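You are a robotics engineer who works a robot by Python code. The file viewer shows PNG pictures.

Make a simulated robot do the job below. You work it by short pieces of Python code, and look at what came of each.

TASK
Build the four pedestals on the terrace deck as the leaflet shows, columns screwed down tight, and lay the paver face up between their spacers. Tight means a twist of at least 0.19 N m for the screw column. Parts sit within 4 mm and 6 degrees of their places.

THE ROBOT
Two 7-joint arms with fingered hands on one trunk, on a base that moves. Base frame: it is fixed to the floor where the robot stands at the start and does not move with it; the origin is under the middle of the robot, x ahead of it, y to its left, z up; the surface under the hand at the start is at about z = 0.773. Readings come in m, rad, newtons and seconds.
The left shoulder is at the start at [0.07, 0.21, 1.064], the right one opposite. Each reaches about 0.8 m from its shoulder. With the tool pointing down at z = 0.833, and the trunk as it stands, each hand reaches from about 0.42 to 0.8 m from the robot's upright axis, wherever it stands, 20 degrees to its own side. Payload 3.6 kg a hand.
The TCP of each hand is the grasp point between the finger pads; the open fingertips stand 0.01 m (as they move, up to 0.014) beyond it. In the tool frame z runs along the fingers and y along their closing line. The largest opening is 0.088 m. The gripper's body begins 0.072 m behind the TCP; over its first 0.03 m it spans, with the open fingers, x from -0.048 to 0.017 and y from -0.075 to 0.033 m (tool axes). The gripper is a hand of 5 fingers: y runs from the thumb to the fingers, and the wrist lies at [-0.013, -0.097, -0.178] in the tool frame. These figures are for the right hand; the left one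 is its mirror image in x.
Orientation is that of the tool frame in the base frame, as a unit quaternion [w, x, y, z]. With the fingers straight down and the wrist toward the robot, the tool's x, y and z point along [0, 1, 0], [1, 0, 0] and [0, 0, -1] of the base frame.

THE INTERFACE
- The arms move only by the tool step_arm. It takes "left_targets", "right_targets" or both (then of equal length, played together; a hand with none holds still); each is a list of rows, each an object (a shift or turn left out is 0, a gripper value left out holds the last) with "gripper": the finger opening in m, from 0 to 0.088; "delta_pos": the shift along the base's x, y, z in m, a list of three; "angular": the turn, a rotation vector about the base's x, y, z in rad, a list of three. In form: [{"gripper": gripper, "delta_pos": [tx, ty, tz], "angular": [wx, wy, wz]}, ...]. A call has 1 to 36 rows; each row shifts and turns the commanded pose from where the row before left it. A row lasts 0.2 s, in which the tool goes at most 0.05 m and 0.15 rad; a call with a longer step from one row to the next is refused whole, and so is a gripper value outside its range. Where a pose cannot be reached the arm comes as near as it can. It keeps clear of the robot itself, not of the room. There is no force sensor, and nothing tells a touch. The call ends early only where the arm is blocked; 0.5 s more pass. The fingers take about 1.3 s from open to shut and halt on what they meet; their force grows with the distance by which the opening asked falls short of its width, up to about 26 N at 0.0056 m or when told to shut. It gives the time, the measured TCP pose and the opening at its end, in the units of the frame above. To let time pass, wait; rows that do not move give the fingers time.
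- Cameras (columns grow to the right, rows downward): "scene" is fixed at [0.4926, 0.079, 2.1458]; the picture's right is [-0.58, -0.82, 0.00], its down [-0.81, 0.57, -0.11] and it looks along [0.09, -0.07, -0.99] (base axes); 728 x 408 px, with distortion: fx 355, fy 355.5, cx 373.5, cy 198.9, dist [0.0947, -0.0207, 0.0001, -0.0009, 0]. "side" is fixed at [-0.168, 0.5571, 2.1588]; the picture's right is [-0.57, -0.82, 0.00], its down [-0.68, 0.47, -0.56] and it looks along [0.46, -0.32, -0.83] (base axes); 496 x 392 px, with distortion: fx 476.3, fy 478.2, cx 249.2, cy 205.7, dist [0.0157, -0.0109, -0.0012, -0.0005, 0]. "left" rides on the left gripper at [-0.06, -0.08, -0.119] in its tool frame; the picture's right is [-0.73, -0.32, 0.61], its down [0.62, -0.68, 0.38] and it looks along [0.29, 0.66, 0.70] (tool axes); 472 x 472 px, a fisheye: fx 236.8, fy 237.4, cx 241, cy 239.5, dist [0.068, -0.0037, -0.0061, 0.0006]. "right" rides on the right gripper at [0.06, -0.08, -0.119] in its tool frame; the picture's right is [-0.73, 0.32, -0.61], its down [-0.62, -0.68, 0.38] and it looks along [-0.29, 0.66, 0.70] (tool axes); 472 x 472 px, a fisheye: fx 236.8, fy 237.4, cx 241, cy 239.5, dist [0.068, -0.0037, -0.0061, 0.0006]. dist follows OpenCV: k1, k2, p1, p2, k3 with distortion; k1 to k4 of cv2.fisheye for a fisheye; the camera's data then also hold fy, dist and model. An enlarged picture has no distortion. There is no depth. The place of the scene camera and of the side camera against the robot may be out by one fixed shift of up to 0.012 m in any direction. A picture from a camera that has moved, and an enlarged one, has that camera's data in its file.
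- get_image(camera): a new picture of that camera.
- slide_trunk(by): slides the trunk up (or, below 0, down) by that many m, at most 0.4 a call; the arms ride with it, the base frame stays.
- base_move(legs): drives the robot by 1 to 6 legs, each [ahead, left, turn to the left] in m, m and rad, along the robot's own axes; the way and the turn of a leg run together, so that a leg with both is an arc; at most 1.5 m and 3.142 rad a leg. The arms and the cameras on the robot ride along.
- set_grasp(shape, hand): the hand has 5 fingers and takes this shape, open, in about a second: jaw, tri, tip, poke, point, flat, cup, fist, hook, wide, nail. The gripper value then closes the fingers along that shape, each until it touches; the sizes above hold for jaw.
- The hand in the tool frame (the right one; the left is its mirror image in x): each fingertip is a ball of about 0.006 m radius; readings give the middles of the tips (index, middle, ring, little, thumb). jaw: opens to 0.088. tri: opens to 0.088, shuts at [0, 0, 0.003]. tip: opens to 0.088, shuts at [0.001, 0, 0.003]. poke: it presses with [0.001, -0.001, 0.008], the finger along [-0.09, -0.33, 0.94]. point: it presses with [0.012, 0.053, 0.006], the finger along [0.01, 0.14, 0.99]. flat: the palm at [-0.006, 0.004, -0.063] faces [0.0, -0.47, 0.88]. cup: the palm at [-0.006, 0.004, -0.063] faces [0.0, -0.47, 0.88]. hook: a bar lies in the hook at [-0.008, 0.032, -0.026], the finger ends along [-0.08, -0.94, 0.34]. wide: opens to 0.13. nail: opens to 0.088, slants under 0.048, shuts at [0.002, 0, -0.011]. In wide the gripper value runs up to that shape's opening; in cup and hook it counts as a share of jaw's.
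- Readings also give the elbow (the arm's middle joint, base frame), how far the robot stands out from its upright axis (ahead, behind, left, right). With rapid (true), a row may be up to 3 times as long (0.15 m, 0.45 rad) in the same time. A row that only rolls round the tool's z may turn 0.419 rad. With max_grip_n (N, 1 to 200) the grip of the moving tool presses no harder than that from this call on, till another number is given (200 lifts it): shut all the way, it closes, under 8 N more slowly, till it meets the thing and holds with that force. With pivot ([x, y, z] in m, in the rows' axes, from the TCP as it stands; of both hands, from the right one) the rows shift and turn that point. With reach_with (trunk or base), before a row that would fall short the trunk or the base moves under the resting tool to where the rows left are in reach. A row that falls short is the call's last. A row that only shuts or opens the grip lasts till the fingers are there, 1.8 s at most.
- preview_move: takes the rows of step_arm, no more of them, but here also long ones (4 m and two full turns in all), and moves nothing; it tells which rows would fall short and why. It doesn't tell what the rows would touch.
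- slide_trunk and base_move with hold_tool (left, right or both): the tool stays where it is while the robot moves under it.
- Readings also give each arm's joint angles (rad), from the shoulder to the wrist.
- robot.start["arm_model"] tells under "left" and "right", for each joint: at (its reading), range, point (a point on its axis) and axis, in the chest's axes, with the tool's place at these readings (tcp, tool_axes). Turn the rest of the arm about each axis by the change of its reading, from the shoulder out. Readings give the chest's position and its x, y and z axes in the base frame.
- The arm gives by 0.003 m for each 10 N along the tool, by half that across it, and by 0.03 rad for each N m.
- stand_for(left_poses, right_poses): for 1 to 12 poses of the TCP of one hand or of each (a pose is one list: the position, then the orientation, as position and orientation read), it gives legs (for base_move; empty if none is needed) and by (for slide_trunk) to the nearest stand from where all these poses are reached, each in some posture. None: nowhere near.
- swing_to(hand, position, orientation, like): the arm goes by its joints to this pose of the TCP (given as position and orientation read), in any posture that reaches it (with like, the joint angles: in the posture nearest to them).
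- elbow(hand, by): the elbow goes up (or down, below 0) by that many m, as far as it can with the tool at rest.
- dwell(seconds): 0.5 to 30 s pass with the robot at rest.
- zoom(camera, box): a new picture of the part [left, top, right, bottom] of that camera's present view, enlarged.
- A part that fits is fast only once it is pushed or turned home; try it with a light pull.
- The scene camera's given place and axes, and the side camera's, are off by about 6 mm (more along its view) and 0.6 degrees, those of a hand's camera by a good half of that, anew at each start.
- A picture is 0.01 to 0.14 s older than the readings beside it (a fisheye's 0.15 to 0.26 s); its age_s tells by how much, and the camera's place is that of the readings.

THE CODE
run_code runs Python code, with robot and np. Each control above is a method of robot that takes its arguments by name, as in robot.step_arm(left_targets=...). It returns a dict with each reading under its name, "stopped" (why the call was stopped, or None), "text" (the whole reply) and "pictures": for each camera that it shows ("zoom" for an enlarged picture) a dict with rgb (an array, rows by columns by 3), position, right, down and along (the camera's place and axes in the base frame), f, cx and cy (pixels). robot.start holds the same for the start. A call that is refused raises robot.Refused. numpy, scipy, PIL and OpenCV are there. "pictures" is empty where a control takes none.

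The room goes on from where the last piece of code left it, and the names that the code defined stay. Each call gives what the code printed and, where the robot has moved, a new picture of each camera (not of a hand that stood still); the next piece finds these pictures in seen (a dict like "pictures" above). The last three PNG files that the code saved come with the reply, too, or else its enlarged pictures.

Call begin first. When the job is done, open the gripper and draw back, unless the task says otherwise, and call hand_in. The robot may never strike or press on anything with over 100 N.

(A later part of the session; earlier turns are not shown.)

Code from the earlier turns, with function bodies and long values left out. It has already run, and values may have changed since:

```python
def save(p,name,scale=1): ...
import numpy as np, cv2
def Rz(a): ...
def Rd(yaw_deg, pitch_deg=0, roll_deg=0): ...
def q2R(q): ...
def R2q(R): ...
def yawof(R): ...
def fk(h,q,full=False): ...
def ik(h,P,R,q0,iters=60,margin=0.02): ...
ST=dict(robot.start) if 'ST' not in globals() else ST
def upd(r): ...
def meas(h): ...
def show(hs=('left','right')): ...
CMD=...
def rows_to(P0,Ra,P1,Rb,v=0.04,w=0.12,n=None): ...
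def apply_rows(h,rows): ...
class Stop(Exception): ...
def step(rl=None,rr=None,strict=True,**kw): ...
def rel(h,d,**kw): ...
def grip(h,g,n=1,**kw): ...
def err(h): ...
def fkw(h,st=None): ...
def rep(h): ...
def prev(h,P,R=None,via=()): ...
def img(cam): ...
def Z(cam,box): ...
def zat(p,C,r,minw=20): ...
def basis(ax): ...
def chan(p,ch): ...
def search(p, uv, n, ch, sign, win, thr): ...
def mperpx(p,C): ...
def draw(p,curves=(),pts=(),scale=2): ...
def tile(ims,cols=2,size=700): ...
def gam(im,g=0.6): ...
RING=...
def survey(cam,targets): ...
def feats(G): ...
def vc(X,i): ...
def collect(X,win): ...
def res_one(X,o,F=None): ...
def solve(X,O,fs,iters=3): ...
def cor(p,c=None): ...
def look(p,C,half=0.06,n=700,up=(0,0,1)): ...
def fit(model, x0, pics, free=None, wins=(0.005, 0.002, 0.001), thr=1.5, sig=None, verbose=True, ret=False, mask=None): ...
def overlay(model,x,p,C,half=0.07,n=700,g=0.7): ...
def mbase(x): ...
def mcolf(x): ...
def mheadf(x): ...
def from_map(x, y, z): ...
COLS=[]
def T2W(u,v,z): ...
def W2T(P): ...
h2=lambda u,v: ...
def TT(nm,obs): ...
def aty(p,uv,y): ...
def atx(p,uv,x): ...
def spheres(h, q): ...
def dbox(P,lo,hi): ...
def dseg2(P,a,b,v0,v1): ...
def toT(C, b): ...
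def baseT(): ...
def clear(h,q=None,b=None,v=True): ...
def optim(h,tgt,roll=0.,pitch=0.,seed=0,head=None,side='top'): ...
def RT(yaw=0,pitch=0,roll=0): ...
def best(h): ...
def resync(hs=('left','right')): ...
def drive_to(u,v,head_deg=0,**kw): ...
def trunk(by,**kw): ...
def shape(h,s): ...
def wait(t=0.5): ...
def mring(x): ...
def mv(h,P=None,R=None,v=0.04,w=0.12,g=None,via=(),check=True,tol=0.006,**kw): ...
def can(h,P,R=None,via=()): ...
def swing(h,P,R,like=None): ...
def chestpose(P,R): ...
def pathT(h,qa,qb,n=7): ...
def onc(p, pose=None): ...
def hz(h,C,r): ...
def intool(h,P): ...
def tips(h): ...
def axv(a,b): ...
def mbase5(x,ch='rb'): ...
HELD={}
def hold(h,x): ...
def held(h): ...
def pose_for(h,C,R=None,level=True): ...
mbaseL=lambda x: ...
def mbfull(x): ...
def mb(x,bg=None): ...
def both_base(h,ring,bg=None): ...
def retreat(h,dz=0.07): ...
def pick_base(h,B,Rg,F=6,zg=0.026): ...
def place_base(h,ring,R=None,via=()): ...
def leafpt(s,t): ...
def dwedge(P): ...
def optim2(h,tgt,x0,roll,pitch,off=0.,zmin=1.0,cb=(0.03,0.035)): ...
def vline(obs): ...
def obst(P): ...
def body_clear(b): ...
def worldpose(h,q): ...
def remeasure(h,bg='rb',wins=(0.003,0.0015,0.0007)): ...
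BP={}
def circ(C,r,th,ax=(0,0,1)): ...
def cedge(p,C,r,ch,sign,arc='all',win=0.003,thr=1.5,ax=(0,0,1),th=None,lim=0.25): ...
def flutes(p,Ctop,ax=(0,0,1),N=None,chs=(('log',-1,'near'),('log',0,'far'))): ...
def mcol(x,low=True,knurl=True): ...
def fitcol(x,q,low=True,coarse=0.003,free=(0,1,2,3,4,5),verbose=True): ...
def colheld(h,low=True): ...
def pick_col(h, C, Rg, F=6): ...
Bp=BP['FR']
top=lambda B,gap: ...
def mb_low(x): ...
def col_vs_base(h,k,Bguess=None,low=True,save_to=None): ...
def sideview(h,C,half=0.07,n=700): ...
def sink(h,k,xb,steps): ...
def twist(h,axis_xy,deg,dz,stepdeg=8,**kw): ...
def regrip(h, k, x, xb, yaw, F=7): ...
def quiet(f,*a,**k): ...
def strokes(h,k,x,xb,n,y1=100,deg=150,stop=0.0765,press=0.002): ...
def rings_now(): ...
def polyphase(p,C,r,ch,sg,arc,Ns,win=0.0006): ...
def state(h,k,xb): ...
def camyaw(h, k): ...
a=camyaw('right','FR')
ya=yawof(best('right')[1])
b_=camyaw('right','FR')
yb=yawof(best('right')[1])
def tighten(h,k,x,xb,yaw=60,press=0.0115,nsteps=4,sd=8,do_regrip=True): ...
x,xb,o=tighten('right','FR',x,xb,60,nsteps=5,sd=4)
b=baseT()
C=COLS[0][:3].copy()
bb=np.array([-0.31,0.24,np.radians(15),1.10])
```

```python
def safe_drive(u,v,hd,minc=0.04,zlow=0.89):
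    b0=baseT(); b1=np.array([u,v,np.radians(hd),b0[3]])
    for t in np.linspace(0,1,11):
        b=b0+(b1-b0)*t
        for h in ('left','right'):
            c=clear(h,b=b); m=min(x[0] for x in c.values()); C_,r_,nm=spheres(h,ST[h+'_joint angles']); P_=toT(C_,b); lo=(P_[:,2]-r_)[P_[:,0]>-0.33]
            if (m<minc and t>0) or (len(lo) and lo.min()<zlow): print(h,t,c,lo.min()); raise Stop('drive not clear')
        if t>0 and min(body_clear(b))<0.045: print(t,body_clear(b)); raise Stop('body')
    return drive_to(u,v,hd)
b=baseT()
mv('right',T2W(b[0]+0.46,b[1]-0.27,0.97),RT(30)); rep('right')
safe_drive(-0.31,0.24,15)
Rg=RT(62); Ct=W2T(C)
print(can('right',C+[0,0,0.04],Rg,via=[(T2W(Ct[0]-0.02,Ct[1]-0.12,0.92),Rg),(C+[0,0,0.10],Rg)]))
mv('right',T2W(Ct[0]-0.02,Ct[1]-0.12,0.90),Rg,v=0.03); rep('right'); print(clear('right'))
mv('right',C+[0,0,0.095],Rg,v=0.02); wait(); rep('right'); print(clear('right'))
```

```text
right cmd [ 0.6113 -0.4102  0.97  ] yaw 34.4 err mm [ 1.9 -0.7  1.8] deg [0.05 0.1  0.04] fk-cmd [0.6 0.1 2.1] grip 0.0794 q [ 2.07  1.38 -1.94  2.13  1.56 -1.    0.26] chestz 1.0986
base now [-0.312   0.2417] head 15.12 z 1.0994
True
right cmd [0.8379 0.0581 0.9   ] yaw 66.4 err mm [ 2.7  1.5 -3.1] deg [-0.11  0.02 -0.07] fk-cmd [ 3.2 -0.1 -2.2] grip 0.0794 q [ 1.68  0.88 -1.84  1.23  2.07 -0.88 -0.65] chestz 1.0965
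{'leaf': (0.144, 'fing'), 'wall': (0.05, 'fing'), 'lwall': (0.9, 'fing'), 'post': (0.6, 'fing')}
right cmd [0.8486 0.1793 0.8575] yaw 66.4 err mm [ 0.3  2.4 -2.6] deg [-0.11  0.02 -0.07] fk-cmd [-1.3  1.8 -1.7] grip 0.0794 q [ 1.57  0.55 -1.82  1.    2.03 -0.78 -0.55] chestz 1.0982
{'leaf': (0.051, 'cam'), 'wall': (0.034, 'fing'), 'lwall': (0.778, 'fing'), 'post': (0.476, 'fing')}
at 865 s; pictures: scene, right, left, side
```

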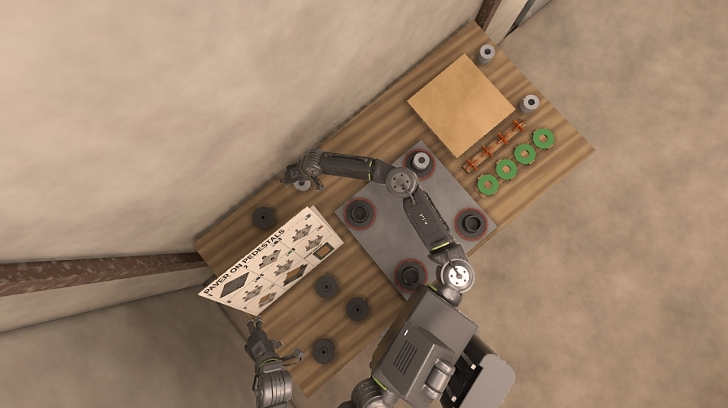

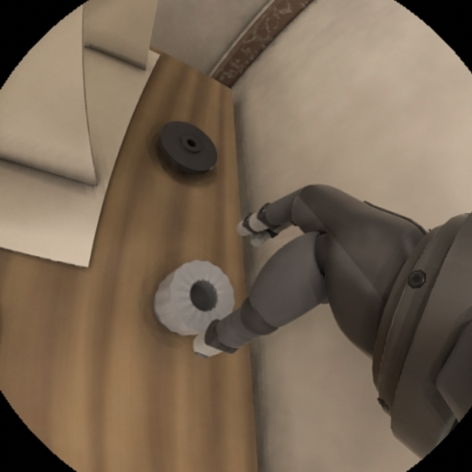

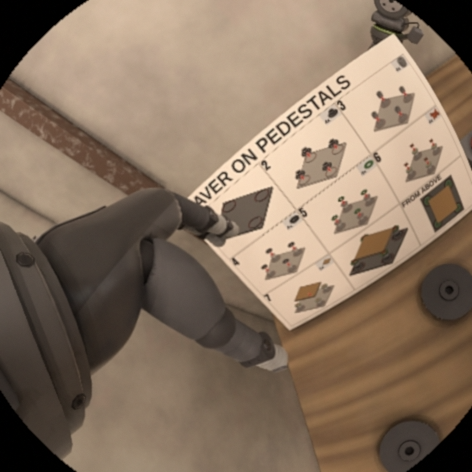

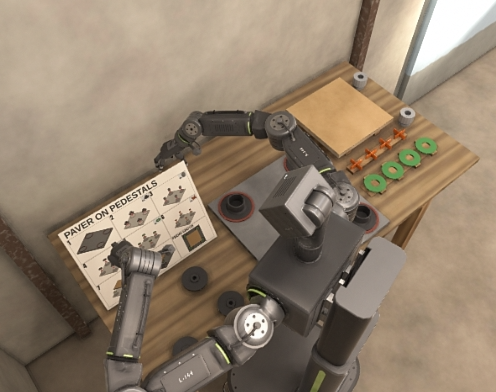

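```python
resync(['right']); grip('right',0.088,1)
o=pick_col('right',C,Rg); save(o,'a.png')
Bp=BP['FL']
mv('right',T2W(Ct[0]-0.03,Ct[1]-0.12,0.90),v=0.02,via=[(CMD['right'][0]+[0,0,0.03],None)])
mv('right',T2W(0.2,0.08,0.90),RT(50),v=0.03); rep('right')
safe_drive(-0.36,0.24,10,zlow=0.86)
mv('right',*pose_for('right',top(Bp,0.02),RT(50)),v=0.03); rep('right')
for y in (100,110,-20,-30,-40):
    P_,R_=pose_for('right',top(Bp,-0.01),RT(y)); print(y,can('right',P_,R_))
```

```text
fit [ 0.8494  0.1799  0.8147  0.      0.     -0.0004] n 294 inl 293 med mm 0.06
seen-map [ 0.8025  0.5649 -0.3413]
0.0596 [[0.007, 0.0396, 0.0046], [-0.008, 0.0308, 0.0021], [-0.0006, -0.0334, 0.0031]]
right cmd [0.8494 0.1799 0.8417] yaw 66.4 err mm [ 1.9 -1.7  0.1] deg [0.16 0.2  0.04] fk-cmd [-0.4 -0.6  1. ] grip 0.0596 q [ 1.52  0.55 -1.78  0.97  2.02 -0.77 -0.58] chestz 1.1032
fit [ 0.8488  0.1807  0.8539 -0.0022  0.0012 -0.0006] n 246 inl 246 med mm 0.05
in hand [ 0.0009  0.0005 -0.0122] tilt [-1.27  0.7 ] ph -3.3
right cmd [ 0.6776 -0.0029  0.9   ] yaw 54.4 err mm [ 2.7 -0.5  2. ] deg [ 0.22 -0.07 -0.16] fk-cmd [1.3 0.5 3.1] grip 0.0596 q [ 1.7   1.45 -1.78  2.11  1.49 -0.84  0.08] chestz 1.1032
base now [-0.3625  0.2392] head 9.98 z 1.1029
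right cmd [0.6239 0.0648 0.8811] yaw 54.4 err mm [1.7 2.1 0.5] deg [0.12 0.   0.05] fk-cmd [-0.6  2.6  1.4] grip 0.0582 q [ 1.63  1.08 -1.79  2.04  1.33 -0.78  0.36] chestz 1.1029
100 True
110 True
-20 True
-30 True
-40 True
at 892 s; pictures: scene, right, left, side, a.png
```

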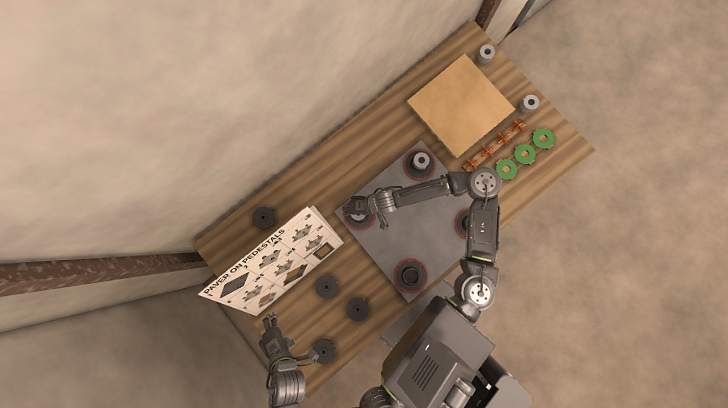

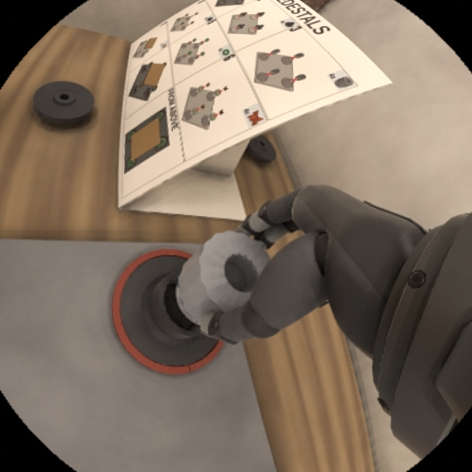

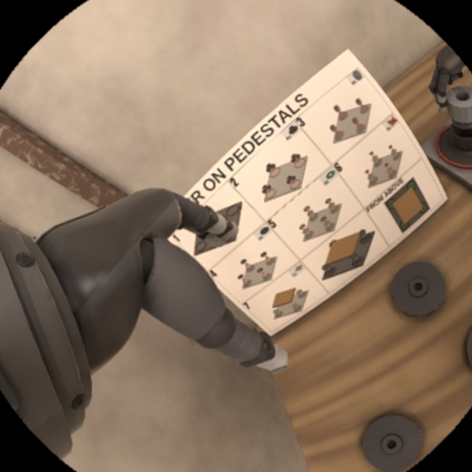

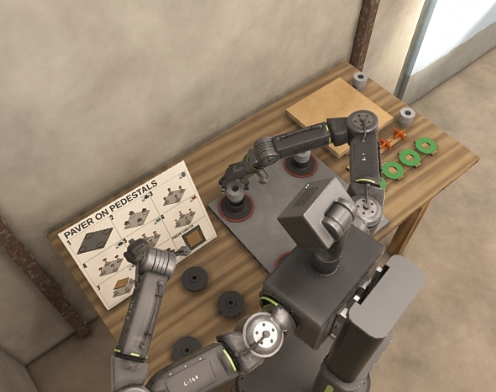

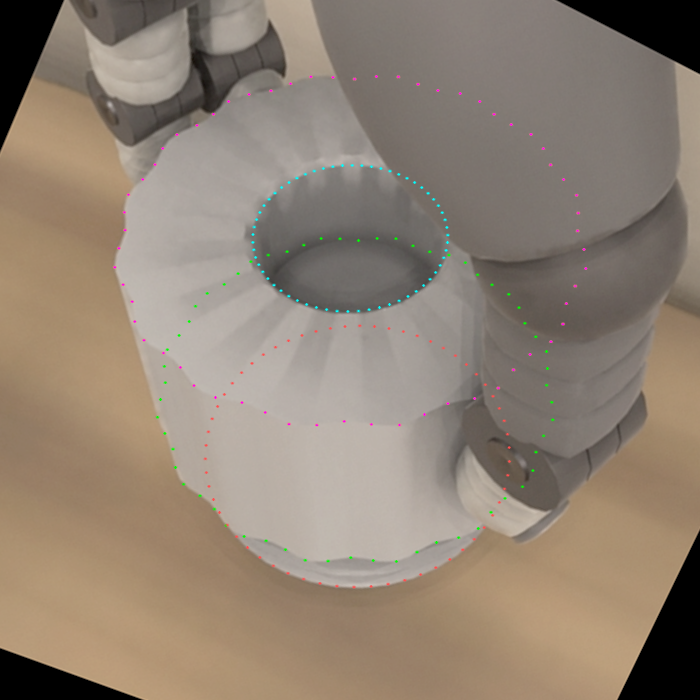

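```python
def insert_col(h,k,yaw):
    Bp=BP[k]
    x,q=colheld(h); x,q=colheld(h)
    mv(h,*pose_for(h,top(Bp,0.009),RT(yaw)),v=0.01); wait(); rep(h)
    x,xb,o=col_vs_base(h,k)
    for it in range(3):
        mv(h,*pose_for(h,top(xb,0.003)),v=0.004); wait()
        x,xb,o=col_vs_base(h,k,xb)
        bot=x[:3]-axv(x[3]*10,x[4]*10)*0.0527
        if np.linalg.norm(bot[:2]-xb[:2])<0.0008 and np.abs(x[3:5]).max()*10<0.012: break
    else: raise Stop('not aligned')
    mv(h,*pose_for(h,top(xb,-0.0045),level=False),v=0.002); wait()
    x,xb,o2=col_vs_base(h,k,xb,low=False)
    save(tile([o,o2]),'a.png'); return x,xb
grip('right',0.0,4,max_grip_n=10); print(ST['right_fingertips'])
x,xb=insert_col('right','FL',105); print(clear('right'))
```

```text
[[0.0068, 0.0375, 0.005], [-0.0071, 0.0316, 0.0032], [-0.0209, -0.0043, -0.0555], [-0.0311, -0.0049, -0.0599], [0.0005, -0.0325, 0.0028]]
fit [ 0.6233  0.0672  0.8926 -0.0032  0.0048  0.0012] n 292 inl 290 med mm 0.05
in hand [ 0.0022  0.0016 -0.0115] tilt [-1.82  2.76] ph 6.8
fit [ 0.6233  0.0672  0.8927 -0.0031  0.005   0.0012] n 281 inl 281 med mm 0.05
in hand [ 0.0023  0.0016 -0.0116] tilt [-1.8   2.84] ph 6.8
right cmd [0.6254 0.0646 0.8706] yaw 109.4 err mm [ 0.2 -0.3  0. ] deg [-0.27  0.04  0.07] fk-cmd [0.1 0.7 0. ] grip 0.0578 q [ 1.48  0.89 -1.62  1.56  2.15 -1.18 -1.13] chestz 1.1001
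fit [ 0.6236  0.0653  0.8822 -0.0008 -0.0005 -0.001 ] n 288 inl 288 med mm 0.05
in hand [ 0.0024  0.0015 -0.0114] tilt [-0.47 -0.27] ph -5.6
  bottom-socket mm [1.44 0.64 9.23] top-ring z 101.99 base-ring [-0.79 -0.31 -0.44] ring-map [-1.1 -0.3  0.1]
fit [ 0.6223  0.0648  0.8759  0.0001 -0.     -0.0011] n 277 inl 276 med mm 0.04
in hand [ 0.0028  0.0015 -0.0113] tilt [ 0.05 -0.02] ph -6.4
  bottom-socket mm [-0.24 -0.32  2.58] top-ring z 95.63 base-ring [-0.8  -0.3  -0.15] ring-map [-1.2 -0.1  0.2]
fit [ 0.6229  0.065   0.8695  0.0005  0.0004 -0.0008] n 246 inl 245 med mm 0.04
in hand [ 0.0025  0.0013 -0.0121] tilt [0.27 0.23] ph -4.9
  bottom-socket mm [ 0.22  0.68 -2.31] top-ring z 90.96 base-ring [-0.56  0.18  0.07] ring-map [-1.5 -1.6 -1.5]
{'leaf': (0.044, 'fing'), 'wall': (0.226, 'wrist'), 'lwall': (0.864, 'fing'), 'post': (0.618, 'fing')}
at 917 s; pictures: scene, right, side, a.png
```

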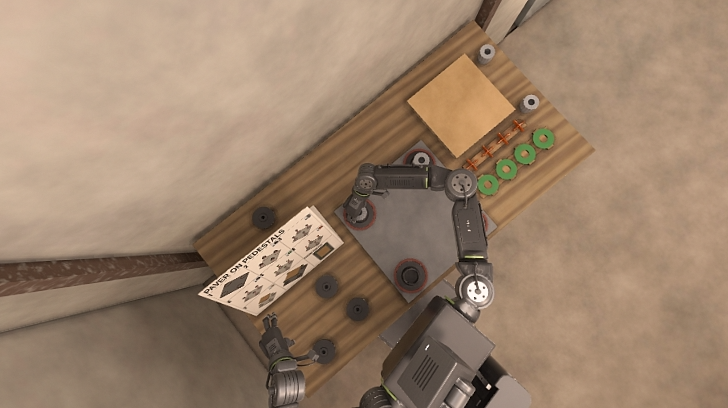

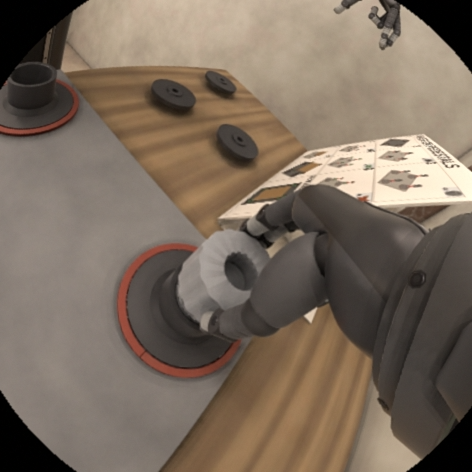

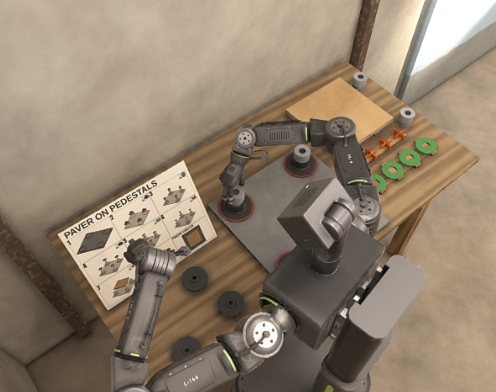

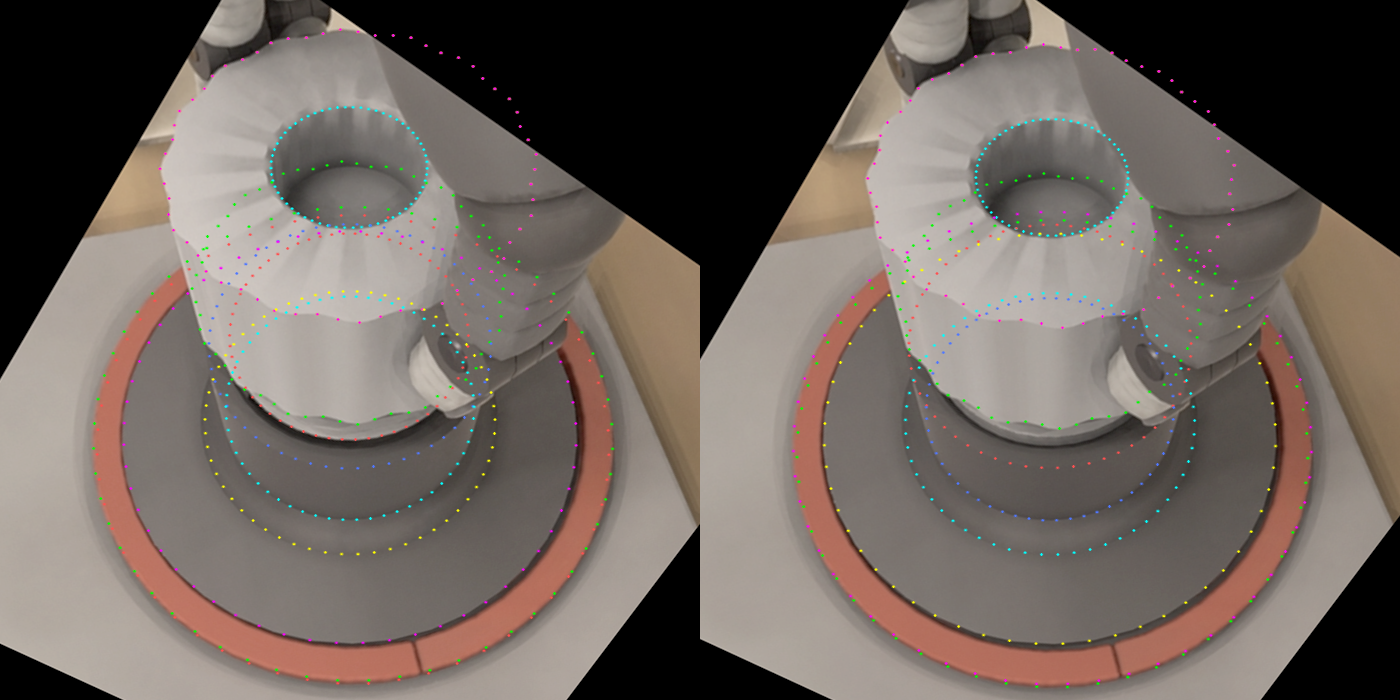

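```python
z0=x[2]-xb[2]
twist('right',xb,-130,-0.0015); wait(); rep('right'); print(clear('right'))
x,xb,o=col_vs_base('right','FL',xb,low=False)
assert z0-(x[2]-xb[2])>0.0008
x,xb,o=strokes('right','FL',x,xb,5,y1=108,deg=138); rep('right'); save(o,'a.png')
```

```text
right cmd [0.6213 0.0623 0.8558] yaw -20.7 err mm [0.8 0.8 1.5] deg [-0.16  0.03  0.04] fk-cmd [0.7 0.9 0.2] grip 0.0577 q [ 1.84  0.72 -2.15  2.15  0.88 -1.41  2.22] chestz 1.1065
{'leaf': (0.096, 'thumb'), 'wall': (0.277, 'fing'), 'lwall': (0.836, 'cam'), 'post': (0.634, 'cam')}
fit [ 0.6238  0.0635  0.8687 -0.0006 -0.0006 -0.0001] n 259 inl 255 med mm 0.05
in hand [ 0.0031  0.0022 -0.0127] tilt [-0.36 -0.32] ph -0.7
  bottom-socket mm [ 0.26 -0.33 -3.66] top-ring z 89.05 base-ring [-0.85 -0.34 -0.49] ring-map [ 0.2 -1.1 -0.5]
stroke 0: 89.11 -> 87.95 mm, lag 1.7 deg tilt [-0.7 -0.5] intool [  0.5  -0.2 -15.2] err [ 0.6 -0.9 -1. ] [-0.2  0.1 -0.2] cmdz-off 0.6
stroke 1: 87.53 -> 86.90 mm, lag 1.2 deg tilt [-0.1 -0.2] intool [ -0.3   0.9 -14.2] err [0.7 0.4 0.6] [-0.1 -0.3  0.1] cmdz-off -0.1
right cmd [0.6226 0.0659 0.8527] yaw -25.6 err mm [0.7 0.4 0.6] deg [-0.07 -0.32  0.1 ] fk-cmd [ 0.1 -0.9 -0.1] grip 0.0519 q [ 1.88  0.6  -2.22  2.06  1.02 -1.42  2.27] chestz 1.1122
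at 983 s; pictures: scene, right, side, a.png
```

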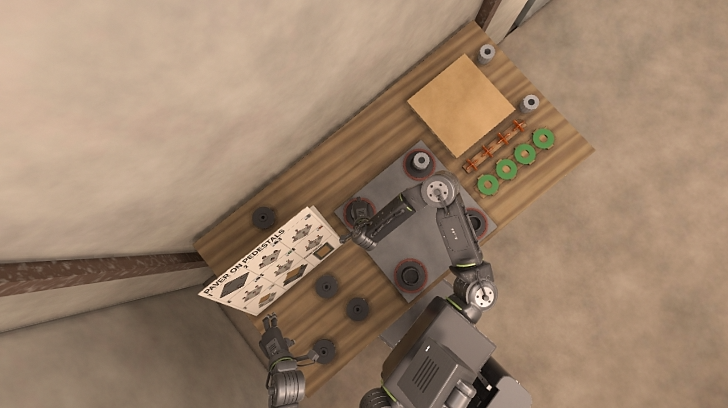

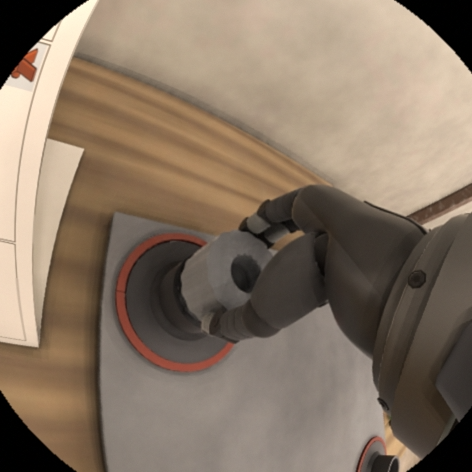

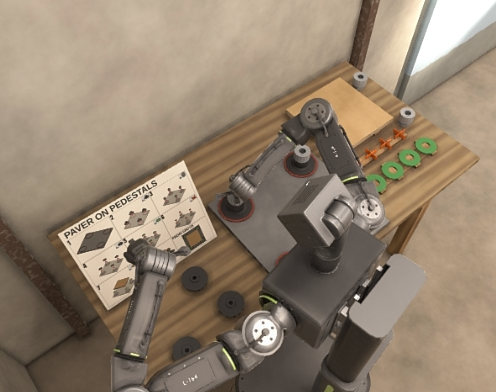

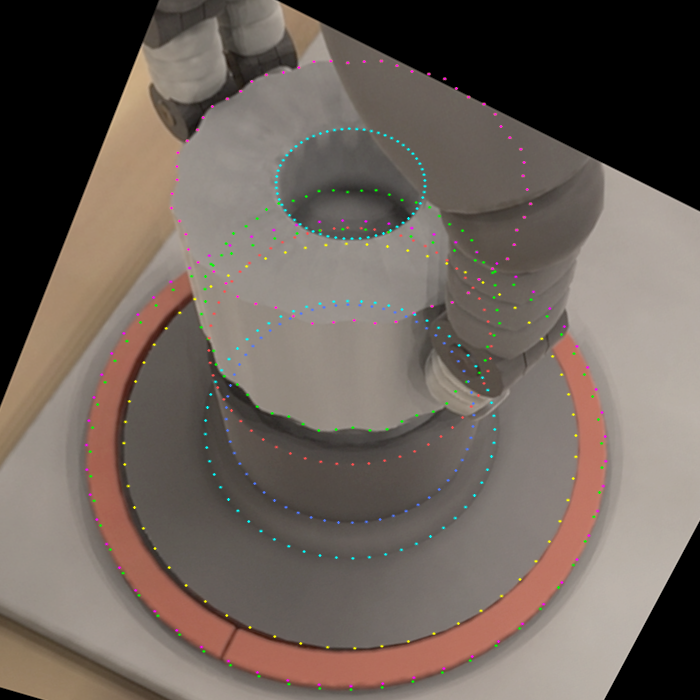

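```python
def strokes(h,k,x,xb,n,y1=100,deg=150,stop=0.0757,press=0.0035):
    low=0
    for i in range(n):
        if np.linalg.norm(err(h)[1])>0.8: print('angle error',err(h))
        x,xb,o1=quiet(regrip,h,k,x,xb,y1); z0=x[2]-xb[2]; ph0=x[5]
        step(**{'rl' if h=='left' else 'rr':[{'gripper':0.0},{'delta_pos':[0,0,-press/2]},{'delta_pos':[0,0,-press/2]}]},max_grip_n=11)
        twist(h,xb,-deg,-min(0.004*deg/360,max(0,z0-0.0749))); wait()
        x,xb,o=quiet(col_vs_base,h,k,xb+[0,0,-0.002],low=False); z1=x[2]-xb[2]
        slip=(np.degrees((x[5]-ph0)*100)+deg+11.25)%22.5-11.25
        print('stroke %d: %.2f -> %.2f mm, lag %.1f deg'%(i,z0*1000,z1*1000,slip),'tilt',np.degrees(x[3:5]*10).round(1),'intool',(HELD[h][0]*1000).round(1),'err',err(h)[0].round(1),err(h)[1].round(1),'press %.1f'%((RING[k][2]-xb[2])*1000),'j6',ST[h+'_joint angles'][5])
        low=low+1 if z0-z1<0.004*deg/360-0.0007 else 0
        if low>=2 or z1<stop: break
    return x,xb,o
x,xb,o=strokes('right','FL',x,xb,10,y1=108,deg=125); rep('right'); save(o,'a.png')
```

```text
stroke 0: 86.50 -> 85.53 mm, lag 0.6 deg tilt [-0.2  0. ] intool [  0.7  -0.4 -14.5] err [ 1.4 -2.  -1. ] [0.1 0.1 0.1] press 0.7 j6 -1.41
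stroke 1: 84.95 -> 83.73 mm, lag 0.4 deg tilt [ 0.2 -0. ] intool [  0.3   0.5 -13.8] err [ 2.5 -0.9  0.1] [ 0.1 -0.3  0.1] press 0.2 j6 -1.41
stroke 2: 83.58 -> 82.43 mm, lag 0.4 deg tilt [-0.1 -0.2] intool [  0.9   0.  -15. ] err [ 2.2 -0.7 -0.4] [ 0.1  0.1 -0.2] press -0.2 j6 -1.419
stroke 3: 82.30 -> 81.43 mm, lag 0.5 deg tilt [-0.1 -0.1] intool [  0.3   1.5 -15.2] err [ 3.2 -0.2 -0.4] [ 0.2 -0.3 -0.2] press -0.3 j6 -1.415
stroke 4: 80.91 -> 79.85 mm, lag 1.2 deg tilt [ 0.2 -0.2] intool [  0.2   0.6 -14.9] err [2.4 0.2 0.4] [ 0.1 -0.3 -0. ] press -0.1 j6 -1.417
stroke 5: 79.72 -> 78.75 mm, lag 0.9 deg tilt [-0.2 -0.2] intool [ -0.1   1.2 -14.8] err [ 2.1 -0.2 -1.1] [-0.1 -0.1  0.1] press -0.5 j6 -1.398
stroke 6: 78.68 -> 77.18 mm, lag 1.4 deg tilt [-0.  0.] intool [  1.    1.5 -14.7] err [ 2.  -1.5 -2.2] [ 0.2 -0.1 -0. ] press -1.0 j6 -1.412
stroke 7: 77.25 -> 76.00 mm, lag 1.2 deg tilt [0.  0.1] intool [ -0.1   1.4 -14.7] err [ 2.2 -0.8 -2.1] [ 0.3 -0.2 -0.1] press -0.9 j6 -1.41
stroke 8: 75.12 -> 74.76 mm, lag 1.0 deg tilt [-0.2  0. ] intool [  0.1  -0.  -14.8] err [ 1.3  0.8 -2.9] [ 0.3  0.1 -0. ] press -2.8 j6 -1.41
right cmd [0.6241 0.0645 0.8429] yaw -12.6 err mm [ 1.3  0.8 -2.9] deg [ 0.25  0.05 -0.01] fk-cmd [-0.3  1.5 -3.1] grip 0.0511 q [ 1.7   0.75 -2.05  2.1   0.82 -1.41  2.  ] chestz 1.1101
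at 1220 s; pictures: scene, right, side, a.png
```

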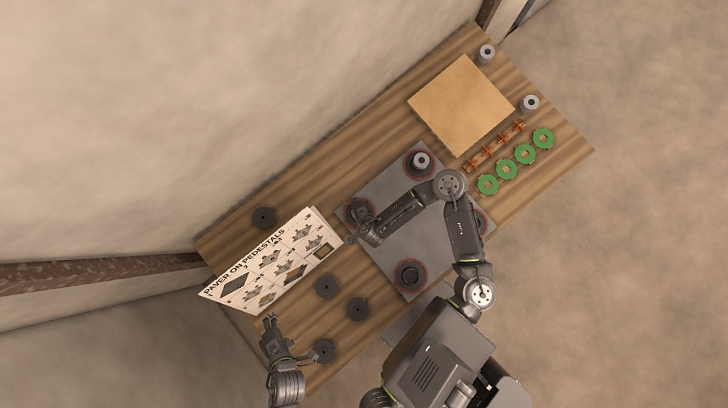

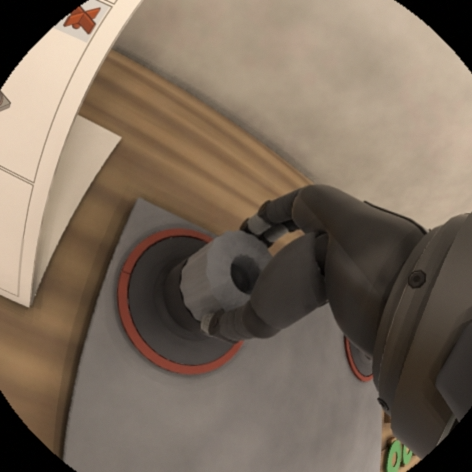

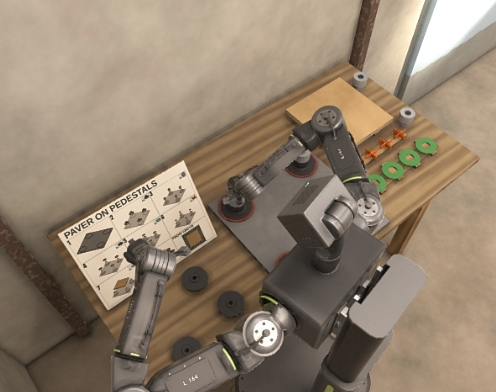

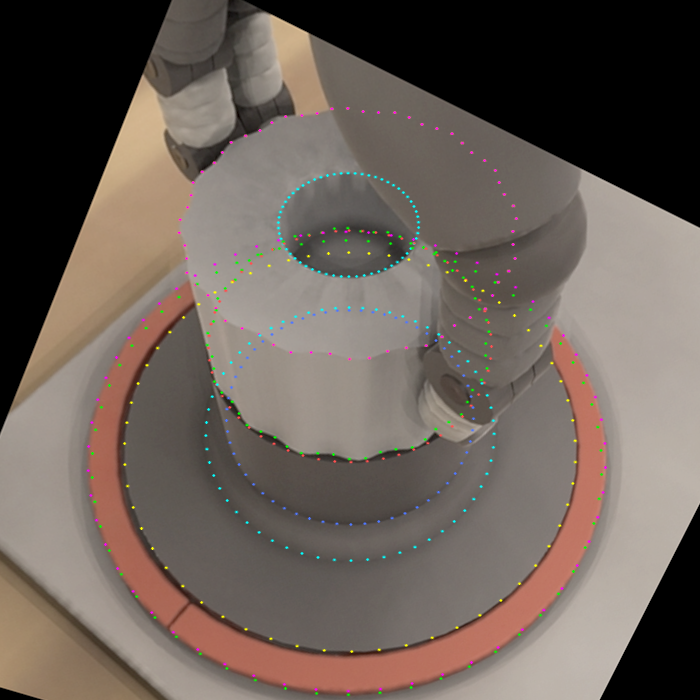

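```python
def tighten(h,k,x,xb,yaw=60,press=0.0115,steps=(12,10,7,7,7)):
    grip(h,0.078,1); resync([h])
    x,xb,o=quiet(col_vs_base,h,k,BP[k],low=False)
    x,xb,o=quiet(regrip,h,k,x,xb,yaw)
    grip(h,0.0,3,max_grip_n=26)
    x,xb,o=state(h,k,xb); z0=xb[2]
    rel(h,[0,0,-press],v=0.002,check=False,tol=0.02); wait()
    HELD[h]=(HELD[h][0]+[0,0,-0.0015],HELD[h][1])
    x,xb,o=state(h,k,xb+[0,0,-press*0.8])
    for sd in steps:
        twist(h,xb,-sd,0); wait(); x,xb,o=state(h,k,xb)
    up=z0-xb[2]
    rel(h,[0,0,up],v=0.002,check=False,tol=0.02); grip(h,0.0,2,max_grip_n=5); grip(h,0.08,2); wait()
    x,xb,o=state(h,k,xb+[0,0,up])
    return x,xb,o
x,xb,o=tighten('right','FL',x,xb,85); save(o,'a.png')
```

```text
yaw 89.4 yerr -0.25 | col ph 0.7 base ph 0.3 (amp 0.054) | z 75.13 press 0.2 intool [ -2.   -0.3 -13.1] ftx [ 8.3 -7.9  0.3] tilt [ 0.3 -0.5]
yaw 89.4 yerr -0.35 | col ph 0.7 base ph 0.4 (amp 0.059) | z 75.07 press 9.5 intool [ -2.5  -1.6 -15.2] ftx [ 6.9 -8.5 -1.2] tilt [ 0.6 -0.4]
yaw 77.4 yerr 0.65 | col ph 20.4 base ph 8.0 (amp 0.056) | z 75.06 press 9.4 intool [ -4.6  -1.1 -15.4] ftx [ 8.  -6.6 -6.4] tilt [ 0.8 -0.1]
yaw 67.4 yerr 0.36 | col ph 12.4 base ph 7.0 (amp 0.057) | z 74.86 press 9.0 intool [ -5.2  -0.9 -15.6] ftx [ 9.3 -5.9 -7.9] tilt [0.8 0. ]
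yaw 60.4 yerr 0.53 | col ph 7.1 base ph 6.1 (amp 0.057) | z 74.88 press 8.9 intool [ -5.5  -0.9 -15.7] ftx [ 8.6 -5.9 -9.4] tilt [ 0.7 -0.2]
yaw 53.4 yerr 0.91 | col ph 3.7 base ph 4.7 (amp 0.055) | z 74.87 press 8.6 intool [ -6.3  -0.7 -15.9] ftx [  8.6  -5.9 -12.1] tilt [0.8 0.1]
yaw 46.4 yerr 0.77 | col ph 19.2 base ph 6.9 (amp 0.058) | z 74.84 press 8.6 intool [ -6.6  -0.6 -15.9] ftx [  8.6  -5.9 -12.8] tilt [ 0.9 -0.1]
yaw 46.4 yerr -0.14 | col ph 16.0 base ph 4.0 (amp 0.058) | z 74.66 press 0.6 intool [ -2.6  -1.4 -15.4] ftx [ 8.6 -6.5 -0.5] tilt [ 0.5 -0.3]
at 1299 s; pictures: scene, right, side, a.png
```

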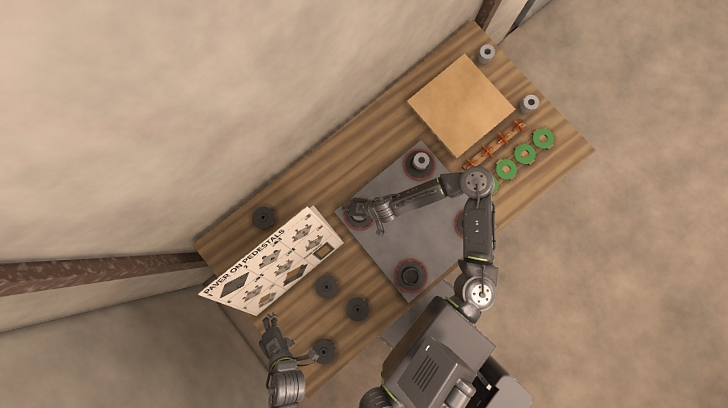

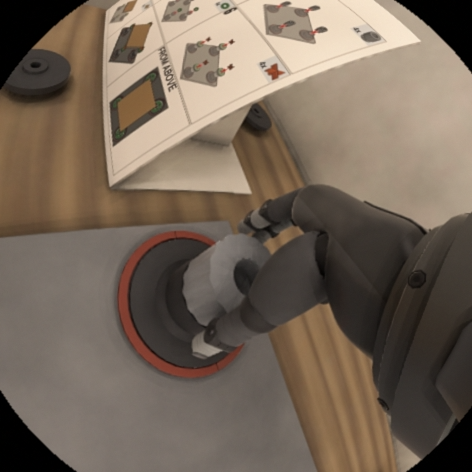

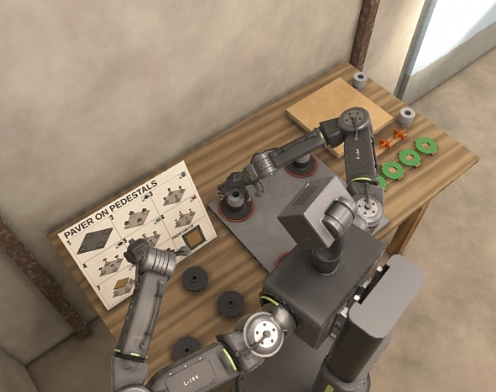

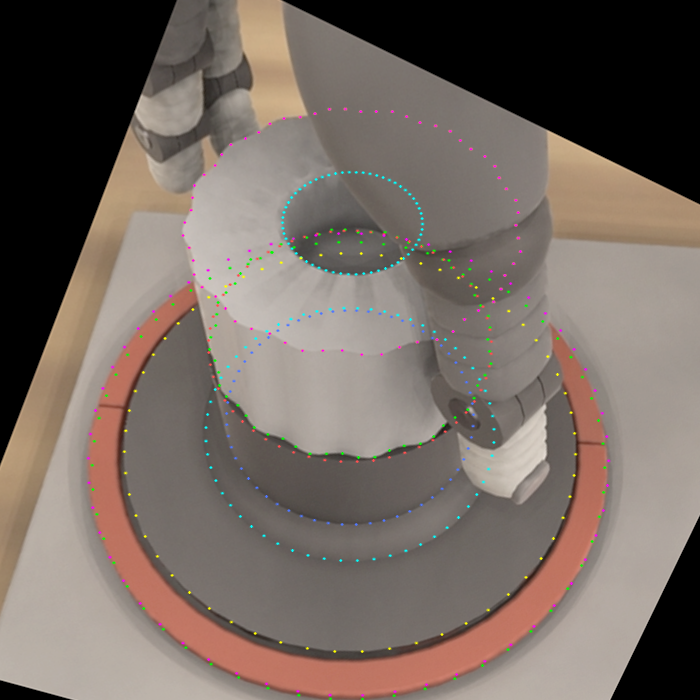

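```python
rel('right',[0,0,0.08],v=0.02,tol=0.01); resync()
b=baseT()
mv('right',T2W(0.12,0.02,0.98),RT(20)); rep('right')
safe_drive(-0.38,-0.27,0)
C=COLS[2][:3].copy(); Rg=RT(0)
print(can('right',C+[0,0,0.04],Rg,via=[(C+[0,0,0.13],Rg)]))
mv('right',C+[0,0,0.095],Rg,via=[(C+[-0.03,0.02,0.17],Rg)],v=0.03); wait(); rep('right'); print(clear('right'))
grip('right',0.088,1)
o=pick_col('right',C,Rg,F=7); save(o,'a.png')
```

```text
right cmd [ 0.6024 -0.0689  0.98  ] yaw 24.4 err mm [-1.  -2.2 -0.6] deg [ 0.25 -0.03  0.24] fk-cmd [-0.9 -1.3 -0.1] grip 0.0791 q [ 2.06  1.5  -1.86  2.28  1.35 -1.17  0.66] chestz 1.0992
base now [-0.3796 -0.273 ] head 0.15 z 1.0984
True
right cmd [ 0.853  -0.7104  0.8575] yaw 4.4 err mm [1.5 0.5 1. ] deg [0.07 0.41 0.04] fk-cmd [0.  0.7 1.4] grip 0.0791 q [ 1.57  0.74 -1.82  0.9   1.59 -0.74  0.23] chestz 1.0994
{'leaf': (0.826, 'cam'), 'wall': (0.102, 'fing'), 'lwall': (1.518, 'upper'), 'post': (1.358, 'cam')}
fit [ 0.8526 -0.7122  0.815   0.      0.      0.0001] n 327 inl 326 med mm 0.05
seen-map [-0.3537 -1.7814 -0.0223]
0.0522 [[0.0082, 0.0315, 0.0034], [-0.0082, 0.0312, 0.0033], [0.0003, -0.0334, 0.003]]
right cmd [ 0.8526 -0.7122  0.842 ] yaw 4.4 err mm [ 0.7 -1.9 -3.1] deg [0.07 0.41 0.04] fk-cmd [-0.5 -1.5 -2.5] grip 0.0518 q [ 1.56  0.73 -1.86  0.89  1.62 -0.7   0.22] chestz 1.0943
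fit [ 0.8531 -0.7106  0.8556 -0.0013  0.002   0.0002] n 231 inl 230 med mm 0.06
in hand [ 0.0015  0.0006 -0.0136] tilt [-0.75  1.13] ph 1.0
at 1330 s; pictures: scene, right, left, side, a.png
```

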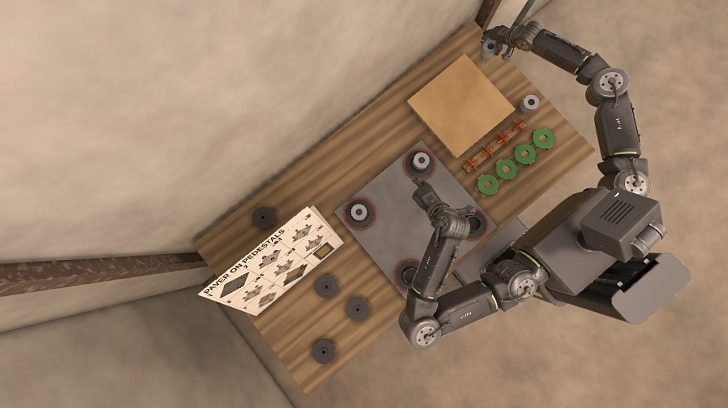

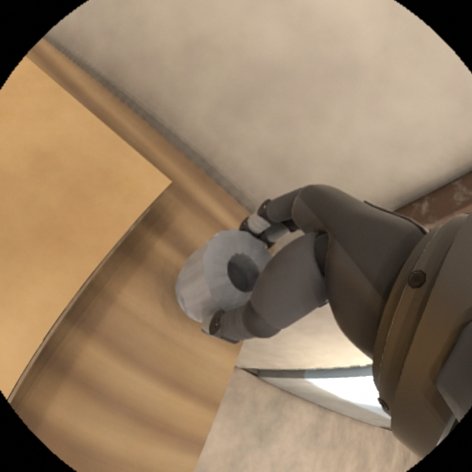

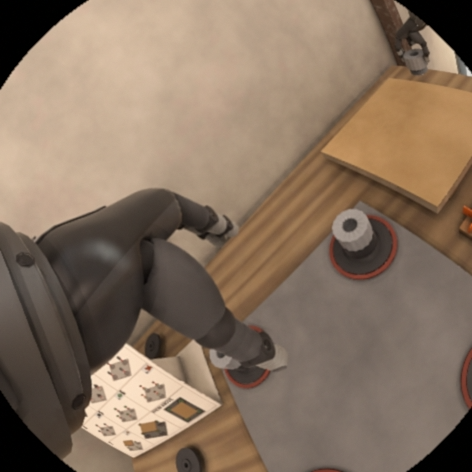

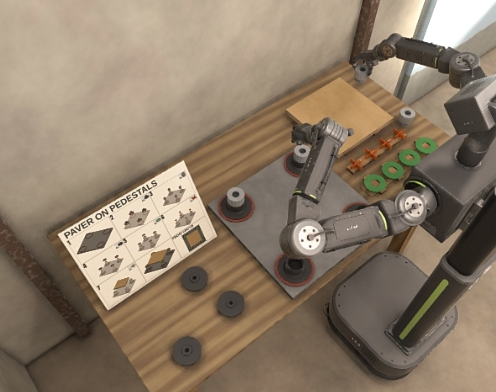

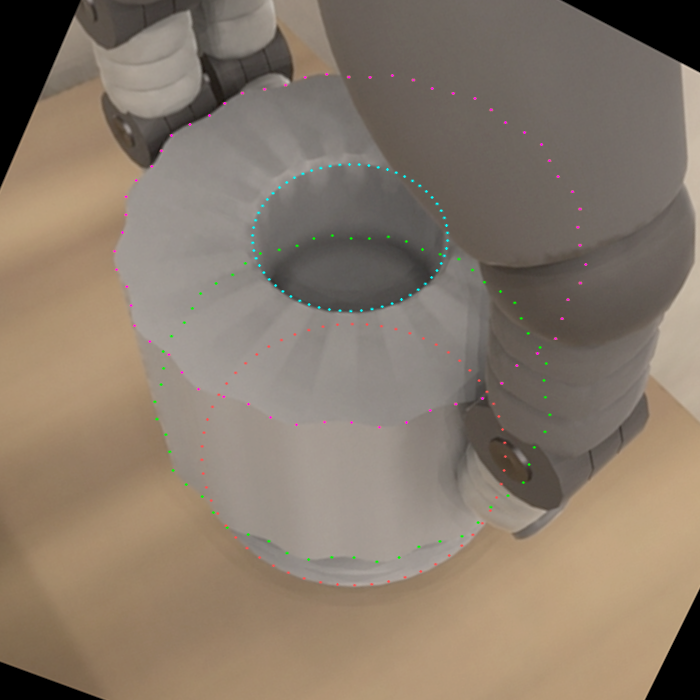

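```python
grip('right',0.0,2,max_grip_n=10)
b=baseT()
mv('right',T2W(b[0]+0.53,b[1]-0.2,0.96),RT(20),via=[(CMD['right'][0]+[0,0,0.11],None)],v=0.03); rep('right')
safe_drive(-0.68,0.27,0)
Bp=BP['NL']
mv('right',*pose_for('right',top(Bp,0.025),RT(50)),via=[pose_for('right',top(Bp,0.07),RT(50))],v=0.03); rep('right')
for y in (100,110,-35,-45):
    P_,R_=pose_for('right',top(Bp,-0.01),RT(y)); print(y,can('right',P_,R_))
x,xb=insert_col('right','NL',105)
z0=x[2]-xb[2]
twist('right',xb,-135,-0.0025); wait(); rep('right')
x,xb,o=col_vs_base('right','NL',xb,low=False)
```

```text
right cmd [ 0.6717 -0.5586  0.96  ] yaw 24.4 err mm [ 1.8 -2.4 -2.2] deg [ 0.03  0.25 -0.34] fk-cmd [-0.2 -1.5 -1.9] grip 0.0516 q [ 1.96  1.03 -1.9   1.97  1.36 -0.97  0.7 ] chestz 1.0911
base now [-0.6802  0.2743] head -0.43 z 1.0917
right cmd [0.3212 0.0402 0.8847] yaw 54.4 err mm [-0.1  0.3 -0.7] deg [ 0.22  0.21 -0.06] fk-cmd [-1.3  0.1 -0.6] grip 0.0504 q [ 1.7   0.84 -1.87  1.82  1.56 -0.72  0.11] chestz 1.1042
100 True
110 True
-35 True
-45 True
fit [ 0.3211  0.0417  0.8985  0.0033 -0.0012  0.0011] n 263 inl 262 med mm 0.05
in hand [ 0.0013  0.001  -0.0138] tilt [ 1.91 -0.67] ph 6.0
fit [ 0.3209  0.0416  0.8987  0.0035 -0.0008  0.001 ] n 277 inl 276 med mm 0.06
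in hand [ 0.0014  0.0008 -0.014 ] tilt [ 2.   -0.46] ph 5.9
right cmd [0.3224 0.0414 0.8683] yaw 109.4 err mm [-0.8 -0.1 -0. ] deg [-0.19  0.3  -0.19] fk-cmd [-1.6  1.6  2. ] grip 0.0506 q [ 1.48  0.66 -1.61  1.37  2.14 -1.22 -1.28] chestz 1.1042
fit [ 0.3213  0.0414  0.8822  0.0003 -0.0001 -0.0009] n 268 inl 268 med mm 0.07
in hand [ 0.0009  0.0005 -0.0138] tilt [ 0.17 -0.06] ph -4.9
  bottom-socket mm [ 0.57 -1.2   9.26] top-ring z 102.19 base-ring [-0.42  0.47 -0.27] ring-map [ 0.2  0.1 -0.2]
fit [ 0.3201  0.0428  0.8759  0.0007 -0.0001 -0.0012] n 276 inl 276 med mm 0.07
in hand [ 0.0013  0.0007 -0.0138] tilt [ 0.4  -0.06] ph -6.9
  bottom-socket mm [ 0.   -0.38  2.86] top-ring z 95.70 base-ring [-0.39  0.46 -0.36] ring-map [-0.6  0.6  0. ]
fit [ 0.3197  0.0429  0.8694  0.0002 -0.0004 -0.0011] n 252 inl 251 med mm 0.06
in hand [ 0.0014  0.0004 -0.0147] tilt [ 0.14 -0.22] ph -6.3
  bottom-socket mm [-0.15  0.28 -1.74] top-ring z 91.06 base-ring [-0.65 -0.07 -0.4 ] ring-map [-0.3  0.8 -1.8]
right cmd [0.3187 0.0416 0.8522] yaw -25.6 err mm [0.5 0.1 2.4] deg [0.27 0.01 0.26] fk-cmd [-0.  -1.3  4.4] grip 0.0499 q [ 1.78  0.5  -2.04  1.9   1.01 -1.41  2.03] chestz 1.1029
fit [ 0.3207  0.0427  0.8671 -0.0004  0.0003 -0.0012] n 249 inl 249 med mm 0.06
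in hand [ 0.0017  0.0013 -0.0149] tilt [-0.21  0.17] ph -6.6
  bottom-socket mm [ 0.45 -0.11 -3.94] top-ring z 89.55 base-ring [-0.84  0.17  0.3 ] ring-map [ 0.6  0.4 -2.6]
at 1376 s; pictures: scene, right, left, side, a.png
```

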